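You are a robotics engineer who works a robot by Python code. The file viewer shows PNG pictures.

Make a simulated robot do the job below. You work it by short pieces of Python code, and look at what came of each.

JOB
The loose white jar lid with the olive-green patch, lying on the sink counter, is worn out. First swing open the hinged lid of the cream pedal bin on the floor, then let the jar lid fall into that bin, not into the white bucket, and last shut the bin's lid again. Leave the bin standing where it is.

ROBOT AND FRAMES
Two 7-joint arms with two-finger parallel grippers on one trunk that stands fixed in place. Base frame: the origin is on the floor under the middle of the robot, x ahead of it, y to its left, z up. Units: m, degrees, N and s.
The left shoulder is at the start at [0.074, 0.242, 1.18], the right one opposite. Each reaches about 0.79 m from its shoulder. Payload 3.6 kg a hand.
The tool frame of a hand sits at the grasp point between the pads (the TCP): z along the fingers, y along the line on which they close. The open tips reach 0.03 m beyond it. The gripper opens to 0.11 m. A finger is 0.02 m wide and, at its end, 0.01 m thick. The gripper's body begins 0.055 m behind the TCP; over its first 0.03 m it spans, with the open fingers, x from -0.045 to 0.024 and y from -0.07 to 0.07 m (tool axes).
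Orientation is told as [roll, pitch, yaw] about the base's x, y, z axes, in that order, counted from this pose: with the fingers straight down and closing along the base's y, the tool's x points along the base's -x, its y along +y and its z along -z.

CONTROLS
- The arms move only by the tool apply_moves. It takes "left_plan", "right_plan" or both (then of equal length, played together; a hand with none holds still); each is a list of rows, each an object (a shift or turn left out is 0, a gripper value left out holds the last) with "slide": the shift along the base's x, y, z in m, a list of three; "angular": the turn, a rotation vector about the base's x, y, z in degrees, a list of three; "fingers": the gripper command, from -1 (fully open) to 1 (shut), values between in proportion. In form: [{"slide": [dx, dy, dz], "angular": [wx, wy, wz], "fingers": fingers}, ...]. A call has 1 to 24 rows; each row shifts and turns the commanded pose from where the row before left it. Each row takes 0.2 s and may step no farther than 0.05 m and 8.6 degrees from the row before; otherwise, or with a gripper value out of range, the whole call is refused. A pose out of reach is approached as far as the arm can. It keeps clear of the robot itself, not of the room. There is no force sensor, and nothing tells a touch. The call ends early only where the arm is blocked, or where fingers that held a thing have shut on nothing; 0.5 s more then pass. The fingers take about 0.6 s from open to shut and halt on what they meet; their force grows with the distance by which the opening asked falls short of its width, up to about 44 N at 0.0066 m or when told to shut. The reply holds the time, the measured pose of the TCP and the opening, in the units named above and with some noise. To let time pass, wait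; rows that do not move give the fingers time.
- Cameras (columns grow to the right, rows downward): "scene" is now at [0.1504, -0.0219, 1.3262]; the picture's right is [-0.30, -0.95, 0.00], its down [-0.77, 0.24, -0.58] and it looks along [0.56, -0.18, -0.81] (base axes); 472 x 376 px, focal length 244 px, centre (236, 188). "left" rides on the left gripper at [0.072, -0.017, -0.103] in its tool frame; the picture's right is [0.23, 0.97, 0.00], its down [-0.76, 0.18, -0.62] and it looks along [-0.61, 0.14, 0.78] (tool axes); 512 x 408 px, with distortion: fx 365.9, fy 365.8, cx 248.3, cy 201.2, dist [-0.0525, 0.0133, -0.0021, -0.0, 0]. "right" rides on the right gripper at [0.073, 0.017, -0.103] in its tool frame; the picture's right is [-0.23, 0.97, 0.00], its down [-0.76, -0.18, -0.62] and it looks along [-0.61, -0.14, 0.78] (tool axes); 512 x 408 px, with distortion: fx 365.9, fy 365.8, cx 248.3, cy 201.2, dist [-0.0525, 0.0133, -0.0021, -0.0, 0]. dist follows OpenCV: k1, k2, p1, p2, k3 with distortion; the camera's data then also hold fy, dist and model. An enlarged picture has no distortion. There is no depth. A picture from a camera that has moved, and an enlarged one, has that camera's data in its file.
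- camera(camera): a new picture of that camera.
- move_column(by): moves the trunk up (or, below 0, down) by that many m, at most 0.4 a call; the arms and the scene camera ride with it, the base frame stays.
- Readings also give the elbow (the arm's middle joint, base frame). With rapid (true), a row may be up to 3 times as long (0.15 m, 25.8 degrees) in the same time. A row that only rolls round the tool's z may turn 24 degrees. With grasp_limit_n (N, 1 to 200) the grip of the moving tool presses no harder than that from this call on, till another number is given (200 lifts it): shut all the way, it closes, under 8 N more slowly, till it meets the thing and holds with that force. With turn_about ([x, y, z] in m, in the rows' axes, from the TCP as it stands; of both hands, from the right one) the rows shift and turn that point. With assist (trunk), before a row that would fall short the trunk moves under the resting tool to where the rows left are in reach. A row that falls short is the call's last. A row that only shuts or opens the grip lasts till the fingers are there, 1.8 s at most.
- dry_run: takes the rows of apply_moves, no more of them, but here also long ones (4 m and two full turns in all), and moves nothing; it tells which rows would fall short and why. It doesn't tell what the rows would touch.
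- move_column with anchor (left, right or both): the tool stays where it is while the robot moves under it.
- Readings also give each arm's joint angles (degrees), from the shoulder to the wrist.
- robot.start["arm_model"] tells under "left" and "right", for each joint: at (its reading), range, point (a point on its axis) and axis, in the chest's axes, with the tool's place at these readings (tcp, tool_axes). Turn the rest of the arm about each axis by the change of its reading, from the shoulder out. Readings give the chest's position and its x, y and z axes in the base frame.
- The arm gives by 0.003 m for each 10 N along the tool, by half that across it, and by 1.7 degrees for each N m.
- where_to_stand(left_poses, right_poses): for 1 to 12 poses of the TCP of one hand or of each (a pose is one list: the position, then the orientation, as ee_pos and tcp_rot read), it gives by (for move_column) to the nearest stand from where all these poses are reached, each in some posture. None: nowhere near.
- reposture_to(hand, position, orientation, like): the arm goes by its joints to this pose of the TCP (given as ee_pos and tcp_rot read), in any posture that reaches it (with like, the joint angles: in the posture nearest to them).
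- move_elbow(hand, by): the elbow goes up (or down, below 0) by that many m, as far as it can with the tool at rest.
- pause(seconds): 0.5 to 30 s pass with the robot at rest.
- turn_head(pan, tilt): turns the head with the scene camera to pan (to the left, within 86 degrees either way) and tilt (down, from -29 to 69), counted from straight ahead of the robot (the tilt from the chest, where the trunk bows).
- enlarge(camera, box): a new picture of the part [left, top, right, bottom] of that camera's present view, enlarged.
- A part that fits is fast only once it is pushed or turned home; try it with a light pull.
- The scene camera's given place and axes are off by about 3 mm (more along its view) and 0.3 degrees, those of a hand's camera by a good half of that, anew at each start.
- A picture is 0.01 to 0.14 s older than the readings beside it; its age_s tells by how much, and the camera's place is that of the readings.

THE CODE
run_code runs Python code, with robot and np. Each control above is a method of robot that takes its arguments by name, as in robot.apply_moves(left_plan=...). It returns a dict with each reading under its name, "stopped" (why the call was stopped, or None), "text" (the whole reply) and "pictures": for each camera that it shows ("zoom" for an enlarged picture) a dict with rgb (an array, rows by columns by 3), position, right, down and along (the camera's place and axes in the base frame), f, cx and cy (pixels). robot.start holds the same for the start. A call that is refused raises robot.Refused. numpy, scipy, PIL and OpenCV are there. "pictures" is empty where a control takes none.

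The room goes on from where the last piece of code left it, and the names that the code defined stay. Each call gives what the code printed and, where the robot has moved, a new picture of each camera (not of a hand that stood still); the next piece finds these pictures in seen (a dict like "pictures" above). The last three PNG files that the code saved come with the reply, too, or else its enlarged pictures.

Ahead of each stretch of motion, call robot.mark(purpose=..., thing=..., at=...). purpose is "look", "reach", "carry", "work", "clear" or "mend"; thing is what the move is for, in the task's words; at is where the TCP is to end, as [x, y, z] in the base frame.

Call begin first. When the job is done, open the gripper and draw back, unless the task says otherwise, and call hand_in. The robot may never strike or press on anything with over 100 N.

Request:
begin()

```text
The code runs in /workdir/runs/start0.
time: 0.0
left_ee_pos: [0.4758, 0.183, 1.2073]
left_tcp_rot: [0.0, 0.0, 0.0]
left_grip_width: 0.11
left_joint angles: [134.2, 35.8, -100.0, 91.7, 162.8, -124.9, 99.8]
left_elbow: [0.2979, 0.4016, 1.3302]
right_ee_pos: [0.4773, -0.2248, 1.1823]
right_tcp_rot: [-0.1, -0.1, -0.1]
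right_grip_width: 0.1099
right_joint angles: [129.8, 43.2, -97.5, 95.8, 158.9, -126.8, 98.4]
right_elbow: [0.2865, -0.4376, 1.3051]
trunk travel left (down, up): [-0.296, 0.467]
chest position: [0.0552, 0.0007, 1.1822]
chest axes: [[0.9884, -0.0004, -0.1518], [0.0004, 1.0, 0.0], [0.1518, -0.0001, 0.9884]]
head pan, tilt: [-17.5, 54.3]
at 0 s; pictures: scene, right, left
```

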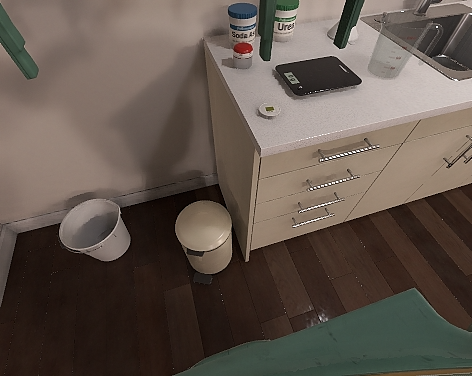

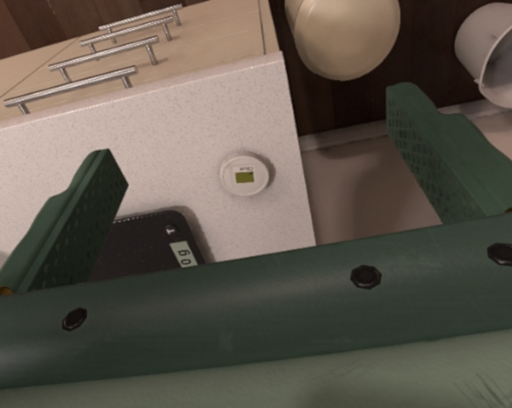

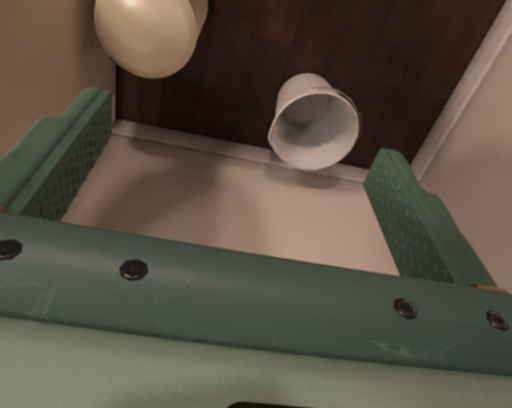

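```python
print(robot.start.keys())
print(robot.start["arm_model"])
for k,p in robot.start["pictures"].items():
    print(k,{a:b for a,b in p.items() if a!='rgb'})
z1=robot.enlarge(camera="scene",box=[160,190,260,290])
z2=robot.enlarge(camera="scene",box=[235,80,305,140])
z3=robot.enlarge(camera="right",box=[265,0,425,120])
for z in (z1,z2,z3):
    p=z['pictures']['zoom']; print({a:b for a,b in p.items() if a!='rgb'},p['rgb'].shape)
```

```text
dict_keys(['stopped', 'text', 'time', 'left_ee_pos', 'left_tcp_rot', 'left_grip_width', 'left_joint angles', 'left_elbow', 'right_ee_pos', 'right_tcp_rot', 'right_grip_width', 'right_joint angles', 'right_elbow', 'trunk travel left (down, up)', 'chest position', 'chest axes', 'head pan, tilt', 'pictures', 'arm_model'])
{'left': {'at': [134.18, 35.8, -99.99, 91.66, 162.77, -124.94, 99.83], 'range': [[-66.0, 170.0], [-23.0, 147.0], [-147.0, 147.0], [2.0, 144.0], [-164.0, 164.0], [-164.0, 164.0], [-172.0, 172.0]], 'point': [[0.0193, 0.1737, 0.0002], [0.0193, 0.2417, 0.0002], [0.0737, 0.2965, 0.0531], [0.2162, 0.401, 0.1847], [0.2813, 0.3422, 0.2255], [0.3825, 0.1825, 0.2766], [0.3908, 0.1825, 0.2223]], 'axis': [[0.0, -1.0, 0.0], [-0.6974, 0.0, 0.7167], [-0.5813, -0.585, -0.5656], [0.6141, 0.1406, -0.7766], [-0.5168, 0.8153, -0.261], [-0.9194, 0.1474, 0.3646], [-0.152, 0.0002, 0.9884]], 'slides': [False, False, False, False, False, False, False], 'tcp': [0.4113, 0.1825, 0.0888], 'tool_axes': [[-0.9884, -0.0006, -0.152], [-0.0005, 1.0, -0.0003], [0.152, -0.0002, -0.9884]]}, 'right': {'at': [129.77, 43.23, -97.49, 95.79, 158.85, -126.83, 98.4], 'range': [[-66.0, 170.0], [-23.0, 147.0], [-147.0, 147.0], [2.0, 144.0], [-164.0, 164.0], [-164.0, 164.0], [-172.0, 172.0]], 'point': [[0.0193, -0.1737, 0.0002], [0.0193, -0.2417, 0.0002], [0.0717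, -0.3058, 0.0439], [0.2116, -0.4343, 0.1555], [0.2799, -0.3794, 0.1963], [0.3867, -0.2252, 0.2523], [0.3952, -0.2252, 0.198]], 'axis': [[0.0, -1.0, 0.0], [0.6402, 0.0, -0.7682], [0.5597, -0.6849, 0.4665], [-0.5661, 0.0951, 0.8188], [0.5456, 0.7878, 0.2858], [0.9231, 0.1272, -0.3629], [0.1535, -0.0009, -0.9881]], 'slides': [False, False, False, False, False, False, False], 'tcp': [0.4159, -0.2253, 0.0646], 'tool_axes': [[-0.9881, -0.0012, -0.1535], [-0.0011, 1.0, -0.001], [0.1535, -0.0009, -0.9881]]}}
scene {'position': array([ 0.1504, -0.0219,  1.3262]), 'right': array([-3.010e-01, -9.536e-01,  1.000e-04]), 'down': array([-0.7747,  0.2444, -0.5832]), 'along': array([ 0.5561, -0.1757, -0.8123]), 'f': 243.6, 'cx': 236.0, 'cy': 188.0, 'age_s': 0.022}
right {'position': array([ 0.4052, -0.2087,  1.2868]), 'right': array([ 0.2272,  0.9738, -0.0015]), 'down': array([ 0.7597, -0.1763,  0.6258]), 'along': array([ 0.6092, -0.1433, -0.7799]), 'f': 365.9, 'cx': 248.3, 'cy': 201.2, 'fy': 365.8, 'dist': array([-0.0525,  0.0133, -0.0021, -0.    ,  0.    ]), 'model': 'radial', 'age_s': 0.042}
left {'position': array([0.404 , 0.1665, 1.311 ]), 'right': array([-0.2273,  0.9738, -0.    ]), 'down': array([0.7618, 0.1778, 0.6229]), 'along': array([ 0.6066,  0.1416, -0.7823]), 'f': 365.9, 'cx': 248.3, 'cy': 201.2, 'fy': 365.8, 'dist': array([-0.0525,  0.0133, -0.0021, -0.    ,  0.    ]), 'model': 'radial', 'age_s': 0.044}
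{'position': array([ 0.1504, -0.0219,  1.3262]), 'right': array([-3.010e-01, -9.536e-01,  1.000e-04]), 'down': array([-0.7747,  0.2444, -0.5832]), 'along': array([ 0.5561, -0.1757, -0.8123]), 'f': 915.9, 'cx': 333.8, 'cy': -7.5, 'age_s': 0.022} (376, 472, 3)
{'position': array([ 0.1504, -0.0219,  1.3262]), 'right': array([-3.010e-01, -9.536e-01,  1.000e-04]), 'down': array([-0.7747,  0.2444, -0.5832]), 'along': array([ 0.5561, -0.1757, -0.8123]), 'f': 1526.5, 'cx': 22.9, 'cy': 676.8, 'age_s': 0.022} (376, 472, 3)
{'position': array([ 0.4052, -0.2087,  1.2868]), 'right': array([ 0.2272,  0.9738, -0.0015]), 'down': array([ 0.7597, -0.1763,  0.6258]), 'along': array([ 0.6092, -0.1433, -0.7799]), 'f': 1141.7, 'cx': -52.3, 'cy': 652.2, 'age_s': 0.042} (410, 512, 3)
at 0 s; pictures: 002_zoom.png, 003_zoom.png, 004_zoom.png
```

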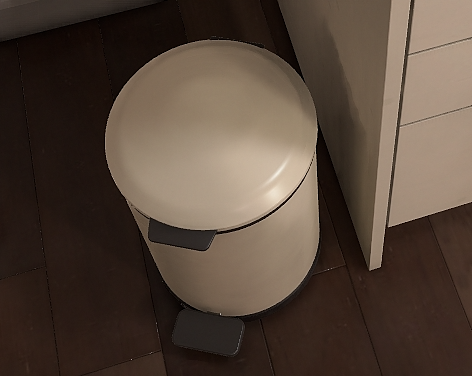

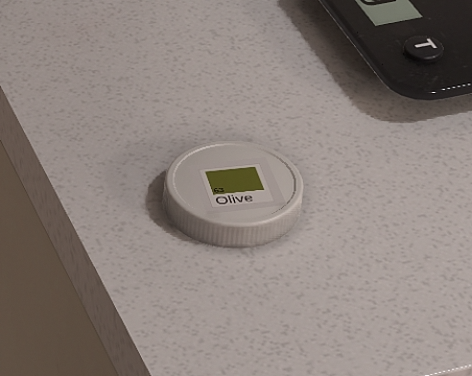

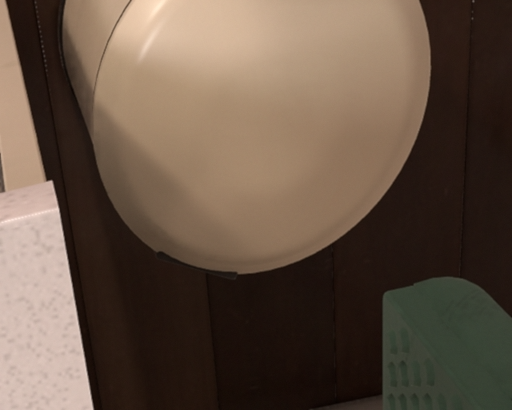

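```python
import cv2
from PIL import Image, ImageDraw
from scipy.spatial.transform import Rotation as Rot
from scipy.optimize import least_squares
def ray(p,u,v):
    if 'dist' in p:
        K=np.array([[p['f'],0,p['cx']],[0,p['fy'],p['cy']],[0,0,1]])
        x,y=cv2.undistortPoints(np.array([[[u,v]]],float),K,np.array(p['dist'],float))[0,0]
    else:
        x=(u-p['cx'])/p['f'];y=(v-p['cy'])/p['f']
    d=np.array(p['along'])+x*np.array(p['right'])+y*np.array(p['down'])
    return np.array(p['position']),d/np.linalg.norm(d)
def onz(p,u,v,z):
    o,d=ray(p,u,v);return o+d*(z-o[2])/d[2]
def tri(*obs):
    A=np.zeros((3,3));b=np.zeros(3);rs=[]
    for p,u,v in obs:
        o,d=ray(p,u,v);M=np.eye(3)-np.outer(d,d);A+=M;b+=M@o;rs.append((o,M))
    x=np.linalg.solve(A,b)
    return x,[np.linalg.norm(M@(x-o)) for o,M in rs]
def proj(p,X):
    X=np.atleast_2d(X)-np.array(p['position'])
    z=X@np.array(p['along']);x=X@np.array(p['right'])/z;y=X@np.array(p['down'])/z
    if 'dist' in p:
        k1,k2,p1,p2,k3=p['dist'];r2=x*x+y*y;s=1+k1*r2+k2*r2**2+k3*r2**3
        x,y=x*s+2*p1*x*y+p2*(r2+2*x*x),y*s+p1*(r2+2*y*y)+2*p2*x*y
    return np.stack([p['cx']+p['f']*x,p['cy']+p.get('fy',p['f'])*y],1)
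np.set_printoptions(precision=4,suppress=True)
S0=robot.start['pictures']
Zs=z1['pictures']['zoom'];Zj=z2['pictures']['zoom'];Zr=z3['pictures']['zoom']
Zl=robot.enlarge(camera="left",box=[80,0,220,100])['pictures']['zoom']
Zjr=robot.enlarge(camera="right",box=[200,140,290,210])['pictures']['zoom']
Zt=robot.enlarge(camera="scene",box=[165,195,245,265])['pictures']['zoom']
```

```text
at 0 s; pictures: 005_zoom.png, 006_zoom.png, 007_zoom.png
```

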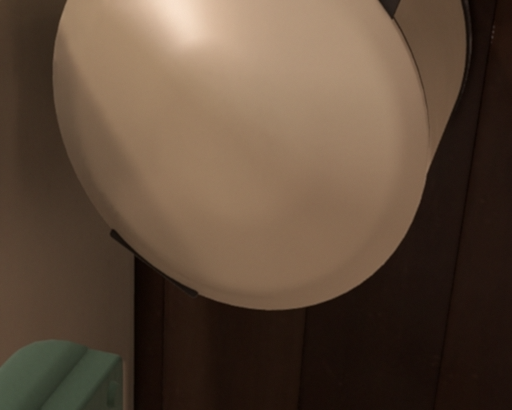

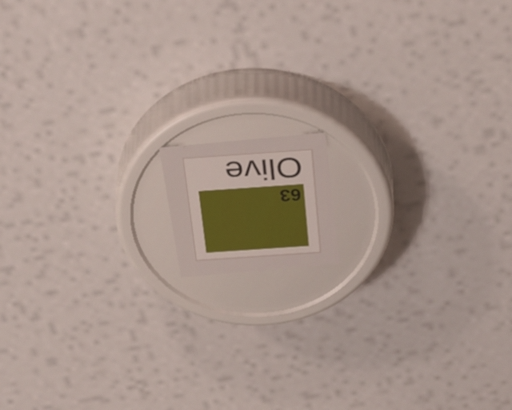

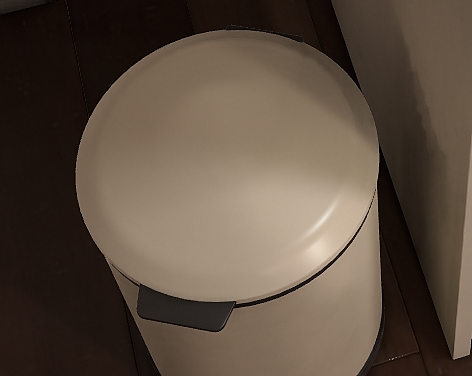

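```python
for a,b in [((213,194),(303,184)),((264,190),(199,191)),((255,167),(206,252)),((205,171),(308,246))]:
    print(tri((Zj,*a),(Zjr,*b)))
print('hinge+y',tri((Zt,228,26),(Zr,237,278),(Zl,197,296)))
print('hinge-y',tri((Zt,303,38),(Zr,157,255),(Zl,110,234)))
def fitc(obs,x0):
    def res(x):
        return [np.linalg.norm(onz(p,u,v,x[2])[:2]-x[:2])-x[3] for p,pts in obs for u,v in pts]
    r=least_squares(res,x0);return r.x,np.array(res(r.x))
print(fitc([(Zt,[(76,175),(87,125),(120,78),(170,42),(215,30),(325,55),(360,93),(379,150),(85,227)]),
 (Zr,[(430,60),(415,145),(370,212),(300,259),(130,227),(103,180)]),
 (Zl,[(53,75),(62,140),(90,203),(270,310),(340,295),(400,245),(62,20)])],[0.6,0,0.3,0.1]))
# base of bin
for uv in [(180,300),(250,318),(280,303),(305,283),(320,255),(173,340),(238,356),(245,320),(180,310),(370,269),(381,267)]:
    print(uv,onz(Zs,*uv,0))
```

```text
(array([ 0.6464, -0.2612,  0.9201]), [np.float64(0.002087950194283683), np.float64(0.0020879501942836867)])
(array([ 0.6439, -0.2835,  0.9188]), [np.float64(0.002229676721855957), np.float64(0.0022296767218560826)])
(array([ 0.6597, -0.286 ,  0.9189]), [np.float64(0.0022121147191715086), np.float64(0.0022121147191717094)])
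(array([ 0.6623, -0.2637,  0.9201]), [np.float64(0.0022033707244939666), np.float64(0.002203370724493712)])
hinge+y (array([ 0.802 , -0.0587,  0.3479]), [np.float64(0.005988155919449056), np.float64(0.003732926819878897), np.float64(0.002421759732588147)])
hinge-y (array([ 0.7698, -0.1205,  0.3469]), [np.float64(0.004565230641835674), np.float64(0.0028069026077582127), np.float64(0.0022217885508688967)])
(array([ 0.6774, -0.0314,  0.3454,  0.1258]), array([-0.0045, -0.0047, -0.0044, -0.0006, -0.    ,  0.0022,  0.0023,
        0.0043, -0.0021,  0.0033,  0.0045,  0.003 ,  0.0001, -0.0026,
       -0.0026, -0.0015, -0.0006,  0.0007,  0.0012,  0.0014,  0.0027,
       -0.0022]))
(180, 300) [0.6063 0.0656 0.    ]
(250, 318) [ 0.5514 -0.024   0.    ]
(280, 303) [ 0.559  -0.0703  0.    ]
(305, 283) [ 0.5757 -0.1126  0.    ]
(320, 255) [ 0.6089 -0.1455  0.    ]
(173, 340) [0.5546 0.0865 0.    ]
(238, 356) [0.5063 0.0048 0.    ]
(245, 320) [ 0.5509 -0.0165  0.    ]
(180, 310) [0.5924 0.0685 0.    ]
(370, 269) [ 0.5668 -0.2092  0.    ]
(381, 267) [ 0.5648 -0.2256  0.    ]
at 0 s; pictures: none, as the robot has not moved
```

```python
Zc=robot.enlarge(camera="scene",box=[190,20,330,170])['pictures']['zoom']
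Zcr=robot.enlarge(camera="right",box=[180,20,420,260])['pictures']['zoom']
Zt2=robot.enlarge(camera="scene",box=[172,228,232,290])['pictures']['zoom']
for z in (0.33,0.34,0.35):
    print(z,[onz(Zt,*uv,z) for uv in [(140,285),(236,302),(137,317),(221,331)]])
```

```text
0.33 [array([0.5937, 0.0572, 0.33  ]), array([ 0.557 , -0.0125,  0.33  ]), array([0.5685, 0.0644, 0.33  ]), array([0.5376, 0.004 , 0.33  ])]
0.34 [array([0.5893, 0.0564, 0.34  ]), array([ 0.5529, -0.0126,  0.34  ]), array([0.5643, 0.0635, 0.34  ]), array([0.5337, 0.0038, 0.34  ])]
0.35 [array([0.5848, 0.0556, 0.35  ]), array([ 0.5488, -0.0127,  0.35  ]), array([0.5601, 0.0626, 0.35  ]), array([0.5298, 0.0035, 0.35  ])]
at 0 s; pictures: 008_zoom.png, 009_zoom.png, 010_zoom.png
```

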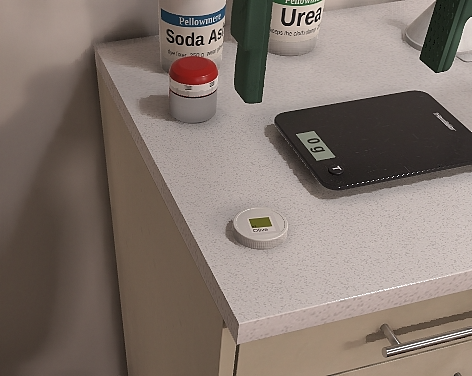

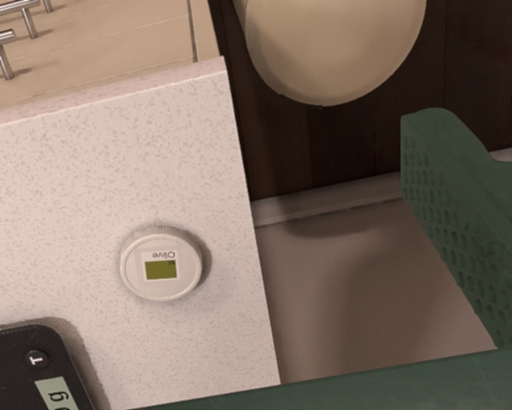

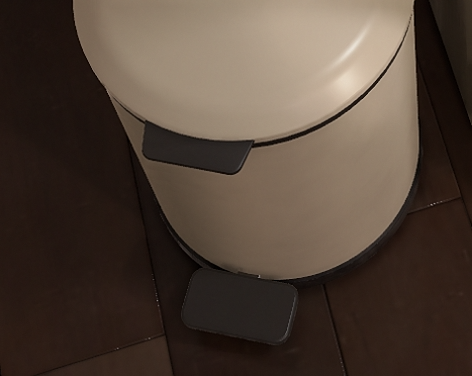

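```python
print('corner',tri((Zc,239,322),(Zcr,226,69)))
for uv in [(239,322),(95,44),(470,276),(330,190),(275,118),(193,121)]:
    print(uv,onz(Zc,*uv,0.903))
for uv in [(226,69),(280,383),(0,124)]:
    print(uv,onz(Zcr,*uv,0.903))
print(fitc([(Zj,[(166,181),(178,157),(230,142),(280,155),(303,186),(285,212),(237,225),(190,213)]),
            (Zjr,[(117,208),(150,135),(250,97),(350,128),(392,210),(350,288),(257,323),(160,292)])],[0.65,-0.27,0.92,0.03]))
for pp,pts in [(Zj,[(166,181),(178,157),(230,142),(280,155),(303,186),(285,212),(237,225),(190,213)]),(Zjr,[(117,208),(150,135),(250,97),(350,128),(392,210),(350,288),(257,323),(160,292)])]:
    P=np.array([onz(pp,*uv,0.919)[:2] for uv in pts])
    r=least_squares(lambda x:np.linalg.norm(P-x[:2],axis=1)-x[2],[0.65,-0.27,0.03]);print(r.x)
for z in (0.9,0.903,0.906): print(z,onz(Zj,236,247,z),onz(Zj,237,225,0.919))
R0=np.diag([-1.,1,-1])
def rpy2R(r): return Rot.from_euler('xyz',r,degrees=True).as_matrix()@R0
def R2rpy(R): return Rot.from_matrix(R@R0.T).as_euler('xyz',degrees=True)
print(robot.where_to_stand(right_poses=[[0.648,-0.273,0.935,0,0,0]])['text'])
print(robot.where_to_stand(left_poses=[[0.55,0.035,0.35,0,0,0]])['text'])
print(robot.where_to_stand(left_poses=[[0.55,0.035,0.35,0,-45,-28]])['text'])
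print(robot.where_to_stand(left_poses=[[0.55,0.035,0.35,0,-85,-28]])['text'])
```

```text
corner (array([ 0.5263, -0.2023,  0.9125]), [np.float64(0.0009463317451956532), np.float64(0.0009463317451955819)])
(239, 322) [ 0.5341 -0.2071  0.903 ]
(95, 44) [ 1.156  -0.2095  0.903 ]
(470, 276) [ 0.5243 -0.4574  0.903 ]
(330, 190) [ 0.7036 -0.3861  0.903 ]
(275, 118) [ 0.8723 -0.3878  0.903 ]
(193, 121) [ 0.8978 -0.2817  0.903 ]
(226, 69) [ 0.53   -0.2014  0.903 ]
(280, 383) [ 0.8094 -0.2006  0.903 ]
(0, 124) [ 0.5311 -0.3495  0.903 ]
(array([ 0.6536, -0.2738,  0.9176,  0.0293]), array([-0.0021, -0.0024, -0.0016,  0.0006,  0.0023,  0.001 ,  0.0003,
       -0.001 , -0.0017, -0.0017, -0.0007,  0.0012,  0.0024,  0.0019,
        0.0016, -0.0001]))
[ 0.6505 -0.2745  0.0288]
[ 0.654  -0.2719  0.0295]
0.9 [ 0.6319 -0.2702  0.9   ] [ 0.6235 -0.2649  0.919 ]
0.903 [ 0.6285 -0.2685  0.903 ] [ 0.6235 -0.2649  0.919 ]
0.906 [ 0.6251 -0.2668  0.906 ] [ 0.6235 -0.2649  0.919 ]
by: -0.2
by: None
by: None
by: None
at 0 s; pictures: scene
```

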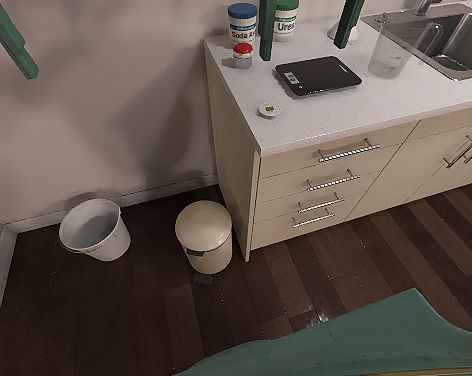

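```python
def wts(**k):
    return robot.where_to_stand(**k)['by']
for z in (0.6,0.5,0.45,0.4,0.37,0.35,0.33):
    print(z,[ (o,wts(left_poses=[[0.54,0.04,z,*o]])) for o in [(0,0,0),(0,-20,-25),(0,-35,-25),(0,-50,-25)]])
print(robot.dry_run(left_plan=[{"slide":[0.07,-0.14,-0.85],"angular":[0,-30,0]}])['text'])
print(robot.dry_run(right_plan=[{"slide":[0.175,-0.048,-0.245],"angular":[0,0,0]}])['text'])
```

```text
0.6 [((0, 0, 0), -0.2), ((0, -20, -25), -0.2), ((0, -35, -25), -0.1), ((0, -50, -25), -0.1)]
0.5 [((0, 0, 0), -0.2), ((0, -20, -25), -0.2), ((0, -35, -25), -0.2), ((0, -50, -25), -0.2)]
0.45 [((0, 0, 0), -0.2), ((0, -20, -25), -0.2), ((0, -35, -25), -0.2), ((0, -50, -25), -0.2)]
0.4 [((0, 0, 0), None), ((0, -20, -25), -0.2), ((0, -35, -25), -0.2), ((0, -50, -25), -0.2)]
0.37 [((0, 0, 0), None), ((0, -20, -25), -0.2), ((0, -35, -25), -0.2), ((0, -50, -25), -0.2)]
0.35 [((0, 0, 0), None), ((0, -20, -25), None), ((0, -35, -25), -0.2), ((0, -50, -25), None)]
0.33 [((0, 0, 0), None), ((0, -20, -25), None), ((0, -35, -25), None), ((0, -50, -25), None)]
left hand would fall short: row 1 (row 1: the arm is stretched; short by 0.21 m and 8.0 degrees; the last pose is in reach with the trunk moved by -0.25 m; with assist the robot looks for a place from which the rows are in reach)
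every row is in reach
at 0 s; pictures: scene
```

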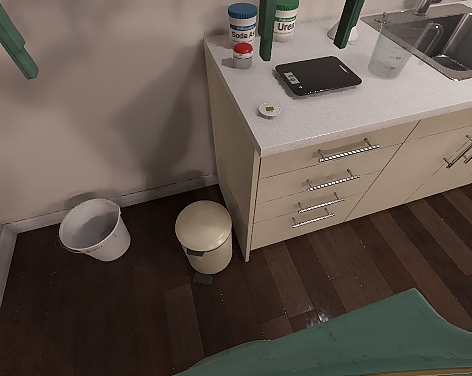

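```python
import re,time
st=robot.start
def probe(hand,pos,R,state=None):
    s=state or st
    p0=np.array(s[hand+'_ee_pos']);Rc=rpy2R(s[hand+'_tcp_rot'])
    rv=Rot.from_matrix(R@Rc.T).as_rotvec(degrees=True)
    r=robot.dry_run(**{hand+'_plan':[{"slide":list(map(float,np.array(pos)-p0)),"angular":list(map(float,rv))}]})
    return r['text']
H=np.array([0.786,-0.0896,0.345]);u=np.array([-0.887,0.462,0]);ez=np.array([0,0,1.])
t0=time.time()
for hand in ('left','right'):
  for th,pit in [(0,-45),(0,-60),(0,-75),(0,-90),(45,-60),(90,-30),(90,-60),(105,-45),(105,-70)]:
    P=H+0.26*(np.cos(np.radians(th))*u+np.sin(np.radians(th))*ez)
    print(hand,th,pit,P,probe(hand,P,rpy2R([0,pit,-27.5 if hand=='left' else 15])),round(time.time()-t0,1))
```

```text
left 0 -45 [0.5554 0.0305 0.345 ] left hand would fall short: row 1 (row 1: the arm is stretched; short by 0.216 m and 13.0 degrees; the last pose is in reach with the trunk moved by -0.25 m; with assist the robot looks for a place from which the rows are in reach) 0.3
left 0 -60 [0.5554 0.0305 0.345 ] left hand would fall short: row 1 (row 1: the arm is stretched; short by 0.224 m and 17.0 degrees; the last pose is in reach with the trunk moved by -0.25 m; with assist the robot looks for a place from which the rows are in reach) 0.5
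left 0 -75 [0.5554 0.0305 0.345 ] left hand would fall short: row 1 (row 1: joint 7 at its end (1 is at the shoulder); short by 0.228 m and 21.0 degrees; the last pose is in reach with the trunk moved by -0.25 m; with assist the robot looks for a place from which the rows are in reach) 0.7
left 0 -90 [0.5554 0.0305 0.345 ] left hand would fall short: row 1 (row 1: joint 7 at its end (1 is at the shoulder); short by 0.25 m and 27.0 degrees; no clear posture reaches the last pose from here; with assist the robot looks for a place from which the rows are in reach) 1.0
left 45 -60 [ 0.6229 -0.0047  0.5288] left hand would fall short: row 1 (row 1: the arm is stretched; short by 0.111 m and 10.0 degrees; the last pose is in reach with the trunk moved by -0.15 m; with assist the robot looks for a place from which the rows are in reach) 1.2
left 90 -30 [ 0.786  -0.0896  0.605 ] left hand would fall short: row 1 (row 1: the arm is stretched; short by 0.268 m and 14.0 degrees; no clear posture reaches the last pose from here; with assist the robot looks for a place from which the rows are in reach) 1.5
left 90 -60 [ 0.786  -0.0896  0.605 ] left hand would fall short: row 1 (row 1: the arm is stretched; short by 0.21 m and 18.0 degrees; the last pose is in reach with the trunk moved by -0.25 m; with assist the robot looks for a place from which the rows are in reach) 1.7
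left 105 -45 [ 0.8457 -0.1207  0.5961] left hand would fall short: row 1 (row 1: the arm is stretched; short by 0.314 m and 22.0 degrees; no clear posture reaches the last pose from here; with assist the robot looks for a place from which the rows are in reach) 2.0
left 105 -70 [ 0.8457 -0.1207  0.5961] left hand would fall short: row 1 (row 1: the arm is stretched; short by 0.272 m and 26.0 degrees; no clear posture reaches the last pose from here; with assist the robot looks for a place from which the rows are in reach) 2.3
right 0 -45 [0.5554 0.0305 0.345 ] right hand would fall short: row 1 (row 1: the arm is stretched; short by 0.234 m and 13.0 degrees; the last pose is in reach with the trunk moved by -0.25 m; with assist the robot looks for a place from which the rows are in reach) 2.6
right 0 -60 [0.5554 0.0305 0.345 ] right hand would fall short: row 1 (row 1: the arm is stretched; short by 0.234 m and 17.0 degrees; the last pose is in reach with the trunk moved by -0.25 m; with assist the robot looks for a place from which the rows are in reach) 2.9
right 0 -75 [0.5554 0.0305 0.345 ] right hand would fall short: row 1 (row 1: the arm is stretched; short by 0.243 m and 21.0 degrees; no clear posture reaches the last pose from here; with assist the robot looks for a place from which the rows are in reach) 3.2
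right 0 -90 [0.5554 0.0305 0.345 ] right hand would fall short: row 1 (row 1: the arm is stretched; short by 0.259 m and 27.0 degrees; no clear posture reaches the last pose from here; with assist the robot looks for a place from which the rows are in reach) 3.5
right 45 -60 [ 0.6229 -0.0047  0.5288] right hand would fall short: row 1 (row 1: the arm is stretched; short by 0.104 m and 9.0 degrees; the last pose is in reach with the trunk moved by -0.15 m; with assist the robot looks for a place from which the rows are in reach) 3.7
right 90 -30 [ 0.786  -0.0896  0.605 ] right hand would fall short: row 1 (row 1: the arm is stretched; short by 0.2 m and 10.0 degrees; the last pose is in reach with the trunk moved by -0.25 m; with assist the robot looks for a place from which the rows are in reach) 3.9
right 90 -60 [ 0.786  -0.0896  0.605 ] right hand would fall short: row 1 (row 1: the arm is stretched; short by 0.152 m and 14.0 degrees; the last pose is in reach with the trunk moved by -0.2 m; with assist the robot looks for a place from which the rows are in reach) 4.2
right 105 -45 [ 0.8457 -0.1207  0.5961] right hand would fall short: row 1 (row 1: the arm is stretched; short by 0.231 m and 16.0 degrees; the last pose is in reach with the trunk moved by -0.25 m; with assist the robot looks for a place from which the rows are in reach) 4.4
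right 105 -70 [ 0.8457 -0.1207  0.5961] right hand would fall short: row 1 (row 1: the arm is stretched; short by 0.203 m and 21.0 degrees; the last pose is in reach with the trunk moved by -0.25 m; with assist the robot looks for a place from which the rows are in reach) 4.6
at 0 s; pictures: scene
```

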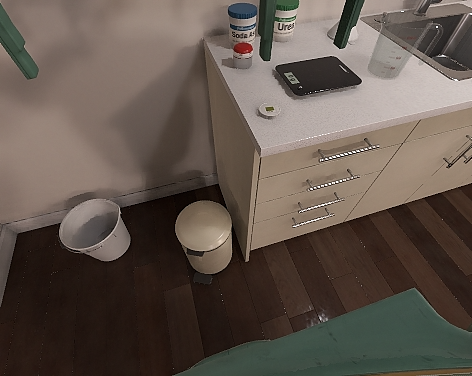

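```python
AM=st['arm_model']
def fk(hand,q,cp,cA):
    m=AM[hand];R=np.eye(3);t=np.zeros(3);pts=[]
    for i in range(7):
        p=np.array(m['point'][i]);a=np.array(m['axis'][i]);a/=np.linalg.norm(a)
        pts.append(R@p+t)
        Ri=Rot.from_rotvec(a*np.radians(q[i]-m['at'][i])).as_matrix()
        t=t+R@(p-Ri@p);R=R@Ri
    C=np.array(cA).T;cp=np.array(cp)
    tcp=R@np.array(m['tcp'])+t;TR=R@np.array(m['tool_axes']).T
    return cp+C@tcp,C@TR,np.array([cp+C@p for p in pts])
for h in ('left','right'):
    print(fk(h,st[h+'_joint angles'],st['chest position'],st['chest axes']))
for q4 in (2,10,20,30,40):
    q=list(st['left_joint angles']);q[3]=q4
    p,R,pts=fk('left',q,st['chest position'],st['chest axes']);print(q4,np.linalg.norm(pts[5]-pts[1]),np.linalg.norm(p-pts[5]))
def need(hand,pos,R):
    t=probe(hand,pos,R)
    if 'every row' in t: return 0
    m=re.search(r'moved by (-?[\d.]+)',t)
    return float(m.group(1)) if m else (None if 'no clear' in t else t)
S=np.array([0.15,0.242,0.9])
for pit in (-35,-65,-90):
    R=rpy2R([0,pit,-15]);d=R[:,2]
    print(pit,[(L,need('left',S+d*L,R)) for L in (0.72,0.75,0.78,0.8,0.82,0.84,0.86,0.88,0.9)])
```

```text
(array([0.475 , 0.1828, 1.2075]), array([[-1.    ,  0.0006, -0.0002],
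       [ 0.0006,  1.    , -0.0006],
       [ 0.0002, -0.0006, -1.    ]]), array([[0.0744, 0.1744, 1.1795],
       [0.0744, 0.2424, 1.1795],
       [0.1362, 0.2972, 1.2235],
       [0.297 , 0.4016, 1.332 ],
       [0.3675, 0.3427, 1.3624],
       [0.4751, 0.1829, 1.3975],
       [0.4751, 0.1829, 1.3426]]))
(array([ 0.4758, -0.2244,  1.1831]), array([[-0.9999, -0.0013,  0.0014],
       [-0.0012,  1.    , -0.0004],
       [-0.0014, -0.0003, -0.9999]]), array([[ 0.0742, -0.173 ,  1.1795],
       [ 0.0742, -0.241 ,  1.1795],
       [ 0.1326, -0.3051,  1.2148],
       [ 0.2878, -0.4336,  1.3039],
       [ 0.3615, -0.3786,  1.3339],
       [ 0.4755, -0.2244,  1.373 ],
       [ 0.4756, -0.2244,  1.318 ]]))
2 0.600991240689997 0.18999208855163788
10 0.602863467035459 0.1899919107279014
20 0.601080410523801 0.1899917258402867
30 0.5947302057529273 0.18999160771529014
40 0.5838613807104176 0.1899915820011184
-35 [(0.72, -0.25), (0.75, -0.25), (0.78, -0.25), (0.8, None), (0.82, None), (0.84, None), (0.86, None), (0.88, None), (0.9, None)]
-65 [(0.72, -0.2), (0.75, -0.25), (0.78, -0.25), (0.8, -0.25), (0.82, None), (0.84, None), (0.86, None), (0.88, None), (0.9, None)]
-90 [(0.72, -0.15), (0.75, -0.2), (0.78, -0.25), (0.8, -0.25), (0.82, -0.25), (0.84, None), (0.86, None), (0.88, None), (0.9, None)]
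at 0 s; pictures: scene
```

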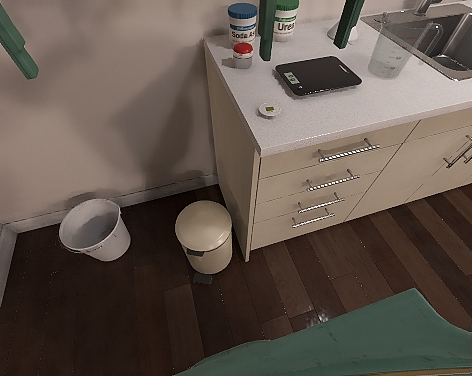

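```python
from scipy.spatial.transform import Slerp
from scipy.interpolate import PchipInterpolator
cur=dict(st)
def g2f(w): return float(np.clip(1-2*w/0.11,-1,1))
def pose(h): return np.array(cur[h+'_ee_pos']),rpy2R(cur[h+'_tcp_rot'])
def rows_from(poses,grips=None):
    rows=[]
    for i in range(1,len(poses)):
        r={"slide":[float(x) for x in poses[i][0]-poses[i-1][0]],
           "angular":[float(x) for x in Rot.from_matrix(poses[i][1]@poses[i-1][1].T).as_rotvec(degrees=True)]}
        if grips is not None: r['fingers']=g2f(grips[i])
        rows.append(r)
    return rows
def ease(n,a=0.25):
    t=(np.arange(n)+0.5)/n;v=np.minimum(1,np.minimum(t,1-t)/a);s=np.r_[0,np.cumsum(v)];return s/s[-1]
def path(way,n=None,vl=0.042,va=7.5):
    P=np.array([w[0] for w in way]);Rs=Rot.from_matrix([w[1] for w in way])
    seg=[max(np.linalg.norm(P[i+1]-P[i])/vl,np.degrees((Rs[i+1]*Rs[i].inv()).magnitude())/va,1e-3) for i in range(len(P)-1)]
    s=np.r_[0,np.cumsum(seg)]
    if n is None: n=max(2,int(np.ceil(s[-1]/0.75)))
    ss=np.clip(ease(n)*s[-1],0,s[-1])
    f=PchipInterpolator(s,P);sl=Slerp(s,Rs)
    return [(f(x),sl(x).as_matrix()) for x in ss]
def stats(rows): return len(rows),max(np.linalg.norm(r['slide']) for r in rows),max(np.linalg.norm(r['angular']) for r in rows)
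def upd(r,show=True):
    global cur
    cur={**cur,**r}
    if show: print(r['text'])
    return r
J=np.array([0.653,-0.2725,0.919])
tgt=np.array([J[0],J[1],0.995])
ps=path([pose('right'),(tgt,rpy2R([0,0,0]))])
rows=rows_from(ps,np.linspace(0.11,0.088,len(ps)))
print(stats(rows))
d=robot.dry_run(right_plan=rows);print(d.keys(),d['text'])
if 'every row' in d['text']:
    robot.mark(purpose="reach",thing="white jar lid with the olive-green patch",at=[0.653,-0.2725,0.938])
    r=upd(robot.apply_moves(right_plan=rows))
```

```text
(9, np.float64(0.03853816527478413), np.float64(0.025562277261038668))
dict_keys(['stopped', 'text', 'every row is in reach', 'pictures']) every row is in reach
time: 3.0
left_ee_pos: [0.4761, 0.1834, 1.2072]
left_tcp_rot: [0.0, 0.1, 0.0]
left_grip_width: 0.11
left_joint angles: [134.2, 35.8, -100.0, 91.6, 162.8, -125.0, 99.8]
left_elbow: [0.2979, 0.4016, 1.3302]
right_ee_pos: [0.6528, -0.2718, 0.9951]
right_tcp_rot: [0.1, 0.0, 0.2]
right_grip_width: 0.0869
right_joint angles: [98.8, 24.3, -88.5, 44.3, 125.0, -111.0, 55.9]
right_elbow: [0.372, -0.3434, 1.1822]
right joints allow a turn about the tool's z of: [120.0, -230.0]
trunk travel left (down, up): [-0.296, 0.467]
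chest position: [0.0553, 0.0007, 1.1822]
chest axes: [[0.9884, 0.0, -0.1519], [0.0, 1.0, 0.0], [0.1519, 0.0, 0.9884]]
head pan, tilt: [-17.5, 54.3]
at 3 s; pictures: scene, right
```

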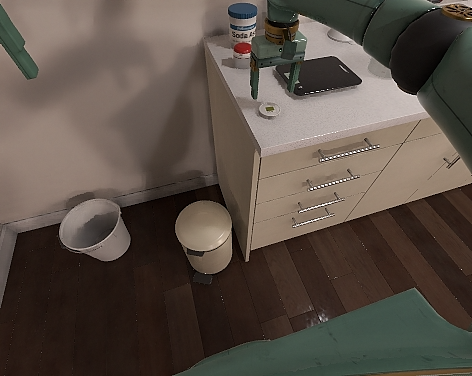

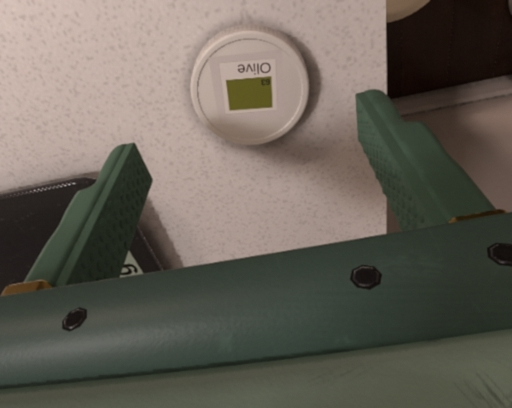

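```python
S1=dict(seen)
Zj2=robot.enlarge(camera="right",box=[160,15,340,159])['pictures']['zoom']
Zs2=robot.enlarge(camera="scene",box=[235,60,315,124])['pictures']['zoom']
def patch(p):
    a=p['rgb'].astype(int)
    m=((a[...,1]-a[...,2]>35)&(abs(a[...,0]-a[...,1])<25)).astype(np.uint8)
    n,l,s,c=cv2.connectedComponentsWithStats(m);k=1+np.argmax(s[1:,4])
    hull=cv2.convexHull(np.argwhere(l==k)[:,::-1].astype(np.int32));M=cv2.moments(hull)
    return p,M['m10']/M['m00'],M['m01']/M['m00']
print([patch(p)[1:] for p in (Zj,Zjr,Zj2)])
print(tri(patch(Zj),patch(Zj2)),tri(patch(Zjr),patch(Zj2)),tri(patch(Zj),patch(Zjr),patch(Zj2)))
for z in (0.895,0.9,0.905,0.91):
    print(z,onz(S1['right'],386,20,z),onz(S1['right'],386,220,z),onz(Zcr,226,69,z),onz(Zcr,280,383,z))
```

```text
[(234.43398812243032, 180.0260392873458), (253.72800129523193, 217.88585768639197), (254.77412518249895, 224.74916403711205)]
(array([ 0.6489, -0.2723,  0.9222]), [np.float64(0.0013839128858016867), np.float64(0.0013839128858017787)]) (array([ 0.6456, -0.27  ,  0.9327]), [np.float64(0.0002199680072419455), np.float64(0.00021996800724208727)]) (array([ 0.6498, -0.272 ,  0.9228]), [np.float64(0.0023549058575744576), np.float64(0.0022293533854092313), np.float64(0.0009295953651444927)])
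0.895 [ 0.6373 -0.1958  0.895 ] [ 0.7791 -0.1956  0.895 ] [ 0.5326 -0.2013  0.895 ] [ 0.8178 -0.2004  0.895 ]
0.9 [ 0.6358 -0.1972  0.9   ] [ 0.7742 -0.197   0.9   ] [ 0.531  -0.2013  0.9   ] [ 0.8125 -0.2005  0.9   ]
0.905 [ 0.6344 -0.1987  0.905 ] [ 0.7693 -0.1985  0.905 ] [ 0.5293 -0.2014  0.905 ] [ 0.8073 -0.2006  0.905 ]
0.91 [ 0.633  -0.2001  0.91  ] [ 0.7645 -0.1999  0.91  ] [ 0.5277 -0.2015  0.91  ] [ 0.802  -0.2007  0.91  ]
at 3 s; pictures: 097_zoom.png, 098_zoom.png
```

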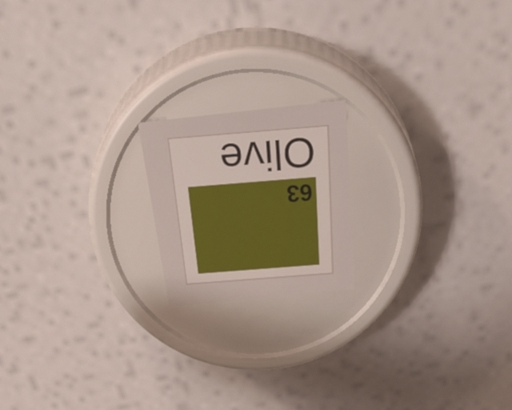

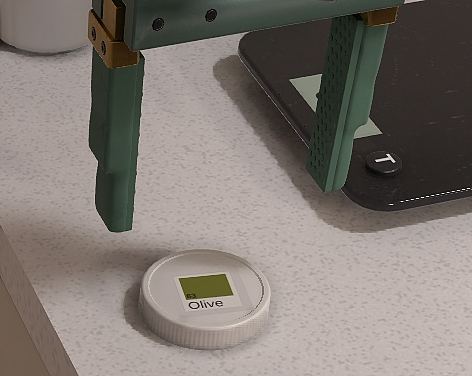

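```python
def ortho(p,z,x0,x1,y0,y1,res=0.00025):
    xs=np.arange(x0,x1,res);ys=np.arange(y0,y1,res)
    X,Y=np.meshgrid(xs,ys,indexing='ij')
    uv=proj(p,np.stack([X.ravel(),Y.ravel(),np.full(X.size,z)],1)).astype(np.float32).reshape(*X.shape,2)
    return cv2.remap(np.ascontiguousarray(p['rgb']),uv[...,0],uv[...,1],cv2.INTER_LINEAR)
def ecc(a,b,hp=False):
    a=cv2.cvtColor(a,cv2.COLOR_RGB2GRAY).astype(np.float32);b=cv2.cvtColor(b,cv2.COLOR_RGB2GRAY).astype(np.float32)
    a=a-cv2.GaussianBlur(a,(0,0),10);b=b-cv2.GaussianBlur(b,(0,0),10)
    (dx,dy),_=cv2.phaseCorrelate(cv2.GaussianBlur(a,(0,0),1),cv2.GaussianBlur(b,(0,0),1),cv2.createHanningWindow(a.shape[::-1],cv2.CV_32F))
    W=np.array([[1,0,dx],[0,1,dy]],np.float32)
    cc,W=cv2.findTransformECC(a,b,W,cv2.MOTION_AFFINE,(3,200,1e-6),None,5)
    return round(cc,3),W.ravel()
for z in (0.915,0.92,0.925,0.93):
    try: print('lid',z,ecc(ortho(Zjr,z,0.625,0.675,-0.297,-0.247),ortho(Zj2,z,0.625,0.675,-0.297,-0.247)))
    except Exception as e: print(z,'fail')
Zk=robot.enlarge(camera="right",box=[130,20,400,250])['pictures']['zoom']
for z in (0.9,0.905,0.91,0.915):
    try: print('counter',z,ecc(ortho(Zcr,z,0.69,0.75,-0.32,-0.21,0.0004),ortho(Zk,z,0.69,0.75,-0.32,-0.21,0.0004)))
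    except Exception as e: print(z,'fail')
p,R=pose('right');w=cur['right_grip_width']
for sy in (1,-1):
    for sx in (1,-1):
        X=p+R@np.array([sx*0.008,sy*w/2,0.03]);print(sy,sx,proj(Zs2,X),proj(S1['right'],X))
pts=[(90,215),(125,108),(250,46),(370,100),(421,210),(385,310),(260,367),(140,322)]
for z in (0.92,0.925):
    P=np.array([onz(Zj2,*uv,z)[:2] for uv in pts])
    print(z,least_squares(lambda x:np.linalg.norm(P-x[:2],axis=1)-x[2],[0.65,-0.27,0.03]).x)
```

```text
lid 0.915 (0.98, array([  1.0252,   0.0008,   1.485 ,  -0.0001,   1.0258, -23.027 ],
      dtype=float32))
lid 0.92 (0.976, array([  1.0109,   0.0017,   1.1081,  -0.0002,   1.012 , -15.4264],
      dtype=float32))
lid 0.925 (0.964, array([ 0.9972,  0.0033,  0.7423,  0.0007,  1.0001, -8.4344],
      dtype=float32))
lid 0.93 (0.957, array([ 0.9824,  0.0037,  0.7153,  0.0013,  0.987 , -1.6502],
      dtype=float32))
counter 0.9 (0.563, array([  1.0233,   0.007 ,   0.3021,   0.0023,   1.0481, -14.3053],
      dtype=float32))
counter 0.905 (0.63, array([ 1.014 ,  0.0062,  0.4437,  0.0016,  1.0182, -9.643 ],
      dtype=float32))
counter 0.91 (0.67, array([ 1.0014,  0.0057,  0.952 ,  0.0013,  1.0006, -6.6281],
      dtype=float32))
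counter 0.915 (0.685, array([ 0.988 ,  0.0059,  1.5146,  0.0001,  0.9878, -4.294 ],
      dtype=float32))
1 1 [[121.2243 224.6011]] [[354.5866 101.0655]]
1 -1 [[108.218  203.3468]] [[356.6983 136.845 ]]
-1 1 [[309.5124 188.5054]] [[145.2033 145.337 ]]
-1 -1 [[294.1654 168.2865]] [[159.3314 175.8401]]
0.92 [ 0.6505 -0.2713  0.0298]
0.925 [ 0.6485 -0.2709  0.0289]
at 3 s; pictures: 099_zoom.png
```

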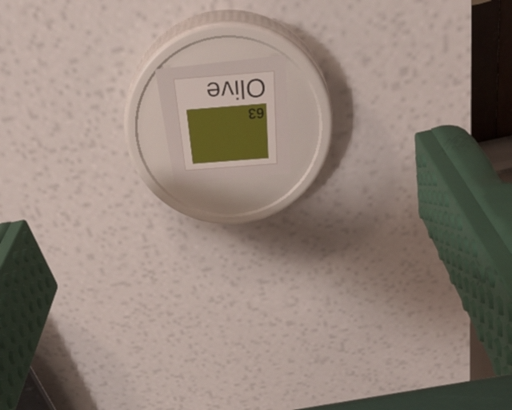

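```python
G=np.array([0.6495,-0.2712,0.943])
ps=path([pose('right'),(G,rpy2R([0,0,0]))],n=4)
rows=rows_from(ps)+[{"fingers":1}]
print(stats(rows[:-1]))
robot.mark(purpose="reach",thing="white jar lid with the olive-green patch",at=list(map(float,G)))
r=upd(robot.apply_moves(right_plan=rows,grasp_limit_n=18))
```

```text
(4, np.float64(0.017402617938434155), np.float64(0.07453559168171006))
time: 6.3
left_ee_pos: [0.4766, 0.1827, 1.2061]
left_tcp_rot: [0.0, 0.1, 0.0]
left_grip_width: 0.11
left_joint angles: [134.2, 35.8, -100.0, 91.6, 162.8, -125.0, 99.8]
left_elbow: [0.2979, 0.4016, 1.3302]
right_ee_pos: [0.6494, -0.2728, 0.9455]
right_tcp_rot: [-0.1, -0.1, 0.1]
right_grip_width: 0.0587
right_joint angles: [93.6, 24.9, -88.1, 45.4, 119.6, -104.5, 53.3]
right_elbow: [0.3673, -0.3458, 1.1548]
right joints allow a turn about the tool's z of: [130.0, -230.0]
trunk travel left (down, up): [-0.296, 0.467]
chest position: [0.0552, 0.0008, 1.1822]
chest axes: [[0.9884, 0.0, -0.1517], [0.0, 1.0, -0.0001], [0.1517, 0.0001, 0.9884]]
head pan, tilt: [-17.5, 54.3]
at 6 s; pictures: scene, right
```

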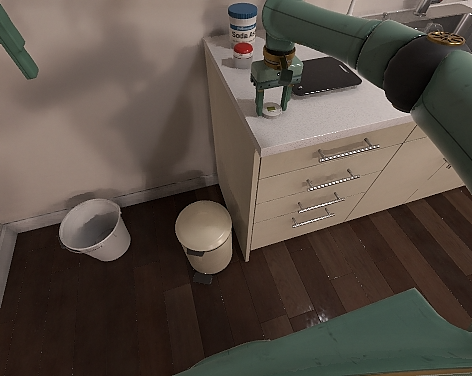

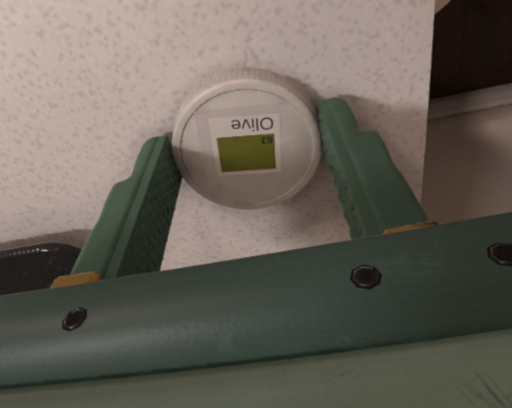

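```python
Z=robot.enlarge(camera="scene",box=[235,70,305,126])['pictures']['zoom']
print(fk('right',cur['right_joint angles'],cur['chest position'],cur['chest axes'])[0])
def ik(hand,P,R,q0,cp,cA,w=0.0003):
    rg=np.array(AM[hand]['range']);q0=np.clip(np.array(q0,float),rg[:,0]+.5,rg[:,1]-.5)
    def res(q):
        p,T,_=fk(hand,q,cp,cA)
        return np.r_[(p-P)*10,Rot.from_matrix(T@R.T).as_rotvec()*2,w*(q-q0)]
    r=least_squares(res,q0,bounds=(rg[:,0],rg[:,1]),x_scale=30)
    p,T,pts=fk(hand,r.x,cp,cA)
    return r.x,np.linalg.norm(p-P),pts
def chest(f):
    pit=np.radians(8.7+f*28);cp=np.array([0.055+f*0.165,0,1.182-0.29*f])
    return cp,np.array([[np.cos(pit),0,-np.sin(pit)],[0,1,0],[np.sin(pit),0,np.cos(pit)]])
u=u/np.linalg.norm(u);nn=np.array([u[1],-u[0],0])
def RL(alpha,side=1,yaw=0):
    a=np.radians(alpha);z=-u*np.cos(a)-ez*np.sin(a);x=side*nn
    return Rot.from_euler('z',yaw,degrees=True).as_matrix()@np.stack([x,np.cross(z,x),z],1)
def arc(th,r=0.285,off=0):
    t=np.radians(th);return H+r*(np.cos(t)*u+np.sin(t)*ez)+off*(-np.sin(t)*u+np.cos(t)*ez)
pre=arc(0,0.36)+ez*0.035
print(pre,nn)
for side in (1,-1):
    q=cur['left_joint angles']
    for P,R in path([pose('left'),(pre+ez*0.296,RL(20,side))],n=14)[1:]:
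        q,e,pts=ik('left',P,R,q,*chest(0))
    print(side,'pre hi',q.round(),round(e,4),pts[3])
    for f in (0.33,0.66,1):
        q,e,pts=ik('left',pre+ez*0.296*(1-f),RL(20,side),q,*chest(f));print('  ',f,q.round(),round(e,4),pts[3])
    for th,al in [(0,18),(30,25),(60,40),(90,48),(105,50)]:
        q,e,pts=ik('left',arc(th),RL(al,side),q,*chest(1));print('  ',th,q.round(),round(e,4),pts[3],pts[5])
```

```text
[ 0.6485 -0.2726  0.9456]
[0.4667 0.0767 0.38  ] [0.462  0.8869 0.    ]
1 pre hi [  67.   12. -146.   78.  -17.  -80.   80.] 0.0 [0.3247 0.2916 0.9979]
   0.33 [  73.   16. -143.   86.  -17.  -88.   76.] 0.0 [0.3631 0.3091 0.8848]
   0.66 [  76.   18. -141.   91.  -18.  -95.   73.] 0.0 [0.3952 0.3229 0.768 ]
   1 [  79.   20. -140.   95.  -20. -101.   70.] 0.0 [0.4224 0.3332 0.6463]
   0 [  80.   11. -139.   76.  -20.  -90.   75.] 0.0 [0.432  0.2823 0.6399] [0.3729 0.1255 0.4037]
   30 [ 103.   18. -134.  112.    1.  -92.   57.] 0.0 [0.5036 0.3202 0.7384] [0.4143 0.1039 0.5678]
   60 [ 128.   12. -124.  110.   37.  -68.   36.] 0.0 [0.5458 0.2853 0.8723] [0.5305 0.0434 0.7139]
   90 [ 127.   -1. -113.   69.   71.  -49.  -12.] 0.0 [0.5472 0.2099 0.8713] [ 0.6732 -0.0309  0.7712]
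   105 [114. -23. -94.  16.  86. -47. -59.] 0.0021 [0.5048 0.0931 0.8202] [ 0.7407 -0.0656  0.7655]
-1 pre hi [  4.   9. -28.  78. -69.   1. 164.] 0.0 [0.075  0.2747 0.8677]
   0.33 [  3.   7. -24.  86. -72.   3. 160.] 0.0 [0.0737 0.2685 0.7731]
   0.66 [  2.   3. -18.  91. -73.  10. 149.] 0.0 [0.072  0.2466 0.6883]
   1 [  1.  -3. -12.  95. -72.  18. 137.] 0.0 [0.0788 0.2218 0.61  ]
   0 [ 16. -11.  -7.  76. -69.  24. 124.] 0.0 [0.1534 0.1781 0.585 ] [0.373  0.1256 0.4038]
   30 [   8.  -23.   -5.  106. -133.   35.  172.] 0.014 [0.1255 0.1177 0.6147] [0.4017 0.1165 0.528 ]
   60 [  35.  -23.    3.  105. -164.   76.  172.] 0.0549 [0.2566 0.1211 0.5922] [0.543  0.1518 0.6224]
   90 [ 101.  -23.   57.    2. -164.   21.  172.] 0.1028 [0.5091 0.1425 0.7642] [0.7378 0.0147 0.6408]
   105 [ 102.  -23.   59.    2. -164.   18.  172.] 0.0527 [0.5115 0.1429 0.7697] [0.743  0.0149 0.652 ]
at 6 s; pictures: 102_zoom.png
```

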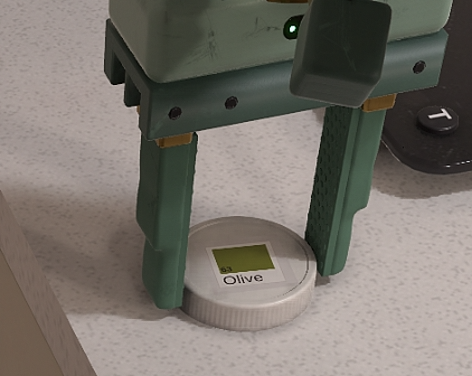

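```python
p,R=pose('right')
WR=rpy2R([0,-20,20]);WP=np.array([0.42,-0.18,0.73])
pr=path([(p,R),(p+[-0.003,0,0.04],R),(np.array([0.51,-0.215,0.995]),rpy2R([0,-3,7])),(np.array([0.44,-0.19,0.94]),rpy2R([0,-8,11])),(WP,WR)],n=22)
pl=path([pose('left'),(pre+ez*0.31,RL(20))],n=22)
rr=rows_from(pr);rl=rows_from(pl,np.linspace(0.11,0.04,23))
print(stats(rr),stats(rl))
q=cur['right_joint angles']
for P,R in pr[1:]:
    q,e,pts=ik('right',P,R,q,*chest(0))
print(q.round(),e,pts[3])
for f in (0.33,0.66,1):
    q,e,pts=ik('right',WP-ez*0.296*f,WR,q,*chest(f));print(f,q.round(),e,pts[3])
d=robot.dry_run(right_plan=rr,left_plan=rl);print(d['text'])
if d['every row is in reach']:
    robot.mark(purpose="carry",thing="white jar lid with the olive-green patch",at=list(map(float,WP)))
    r=upd(robot.apply_moves(right_plan=rr,left_plan=rl))
```

```text
(22, np.float64(0.038043656870386564), np.float64(2.1115933052741207)) (22, np.float64(0.031849552826637616), np.float64(7.8431671260814415))
[  63.   46. -100.  109.   51.  -67.   81.] 3.0904969328497256e-07 [ 0.2654 -0.4445  1.0362]
0.33 [ 65.  49. -97. 119.  45. -73.  87.] 3.935688088943525e-06 [ 0.2894 -0.4596  0.9236]
0.66 [ 65.  52. -95. 126.  38. -79.  92.] 3.172478471776374e-06 [ 0.3112 -0.4702  0.8115]
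1 [ 65.  54. -94. 132.  30. -84.  96.] 2.6601012148017524e-06 [ 0.331  -0.4775  0.6976]
every row is in reach
at 6 s; pictures: scene
```

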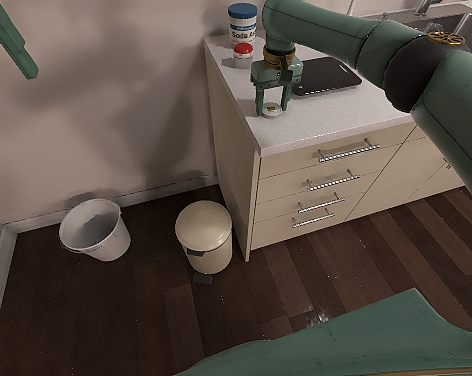

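```python
print(repr(d['every row is in reach']))
def ok(**k):
    t=robot.dry_run(**k)['text'];print(t);return t.strip().startswith('every row is in reach')
robot.mark(purpose="carry",thing="white jar lid with the olive-green patch",at=list(map(float,WP)))
r=upd(robot.apply_moves(right_plan=rr,left_plan=rl))
```

```text
''
time: 11.1
left_ee_pos: [0.4656, 0.0766, 0.6912]
left_tcp_rot: [69.9, -0.2, -117.5]
left_grip_width: 0.0399
left_joint angles: [59.8, 23.5, -125.7, 83.1, -30.0, -68.6, 61.7]
left_elbow: [0.2933, 0.3454, 0.9811]
right_ee_pos: [0.4206, -0.1778, 0.7293]
right_tcp_rot: [0.1, -19.5, 19.6]
right_grip_width: 0.0587
right_joint angles: [63.1, 45.3, -99.8, 109.3, 51.8, -67.3, 81.5]
right_elbow: [0.2657, -0.4401, 1.0361]
left joints allow a turn about the tool's z of: [250.0, -330.0]
right joints allow a turn about the tool's z of: [150.0, -280.0]
trunk travel left (down, up): [-0.296, 0.467]
chest position: [0.0552, 0.0006, 1.1818]
chest axes: [[0.9884, 0.0, -0.152], [0.0, 1.0, 0.0001], [0.152, -0.0001, 0.9884]]
head pan, tilt: [-17.5, 54.3]
at 11 s; pictures: scene, right, left
```

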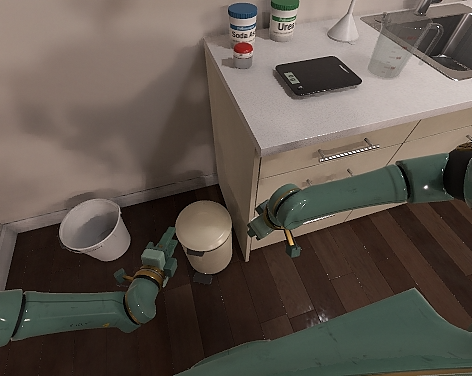

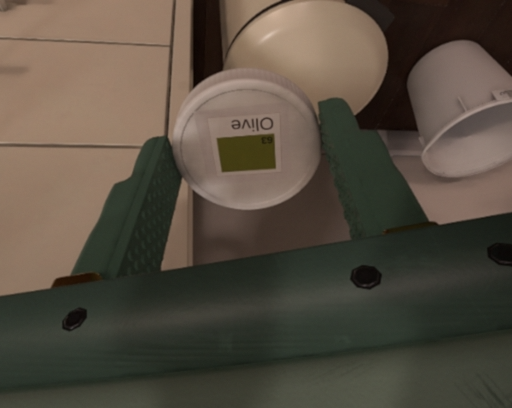

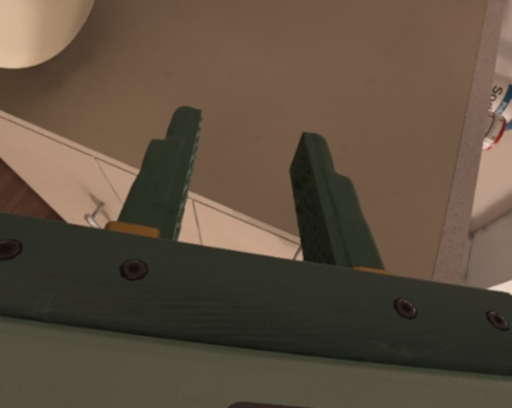

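```python
S2=dict(seen)
Zr2=robot.enlarge(camera="right",box=[300,0,420,96])['pictures']['zoom']
robot.mark(purpose="reach",thing="tab of the cream pedal bin's hinged lid",at=[0.466,0.077,0.397])
r=upd(robot.move_column(by=-0.294))
```

```text
time: 15.2
left_ee_pos: [0.4657, 0.0761, 0.3985]
left_tcp_rot: [69.8, -0.2, -117.4]
left_grip_width: 0.0399
left_joint angles: [30.3, 33.8, -70.0, 98.6, -63.8, -44.4, 24.3]
left_elbow: [0.211, 0.3953, 0.6034]
right_ee_pos: [0.419, -0.1798, 0.434]
right_tcp_rot: [-0.2, -19.9, 19.9]
right_grip_width: 0.0587
right_joint angles: [35.4, 48.8, -60.0, 129.6, 36.9, -87.8, 75.3]
right_elbow: [0.2361, -0.46, 0.6566]
trunk travel left (down, up): [-0.002, 0.761]
chest position: [0.185, 0.0002, 0.8886]
chest axes: [[0.8575, 0.0, -0.5145], [0.0, 1.0, 0.0], [0.5145, 0.0, 0.8575]]
head pan, tilt: [-17.5, 54.3]
at 15 s; pictures: scene, right, left, 107_zoom.png
```

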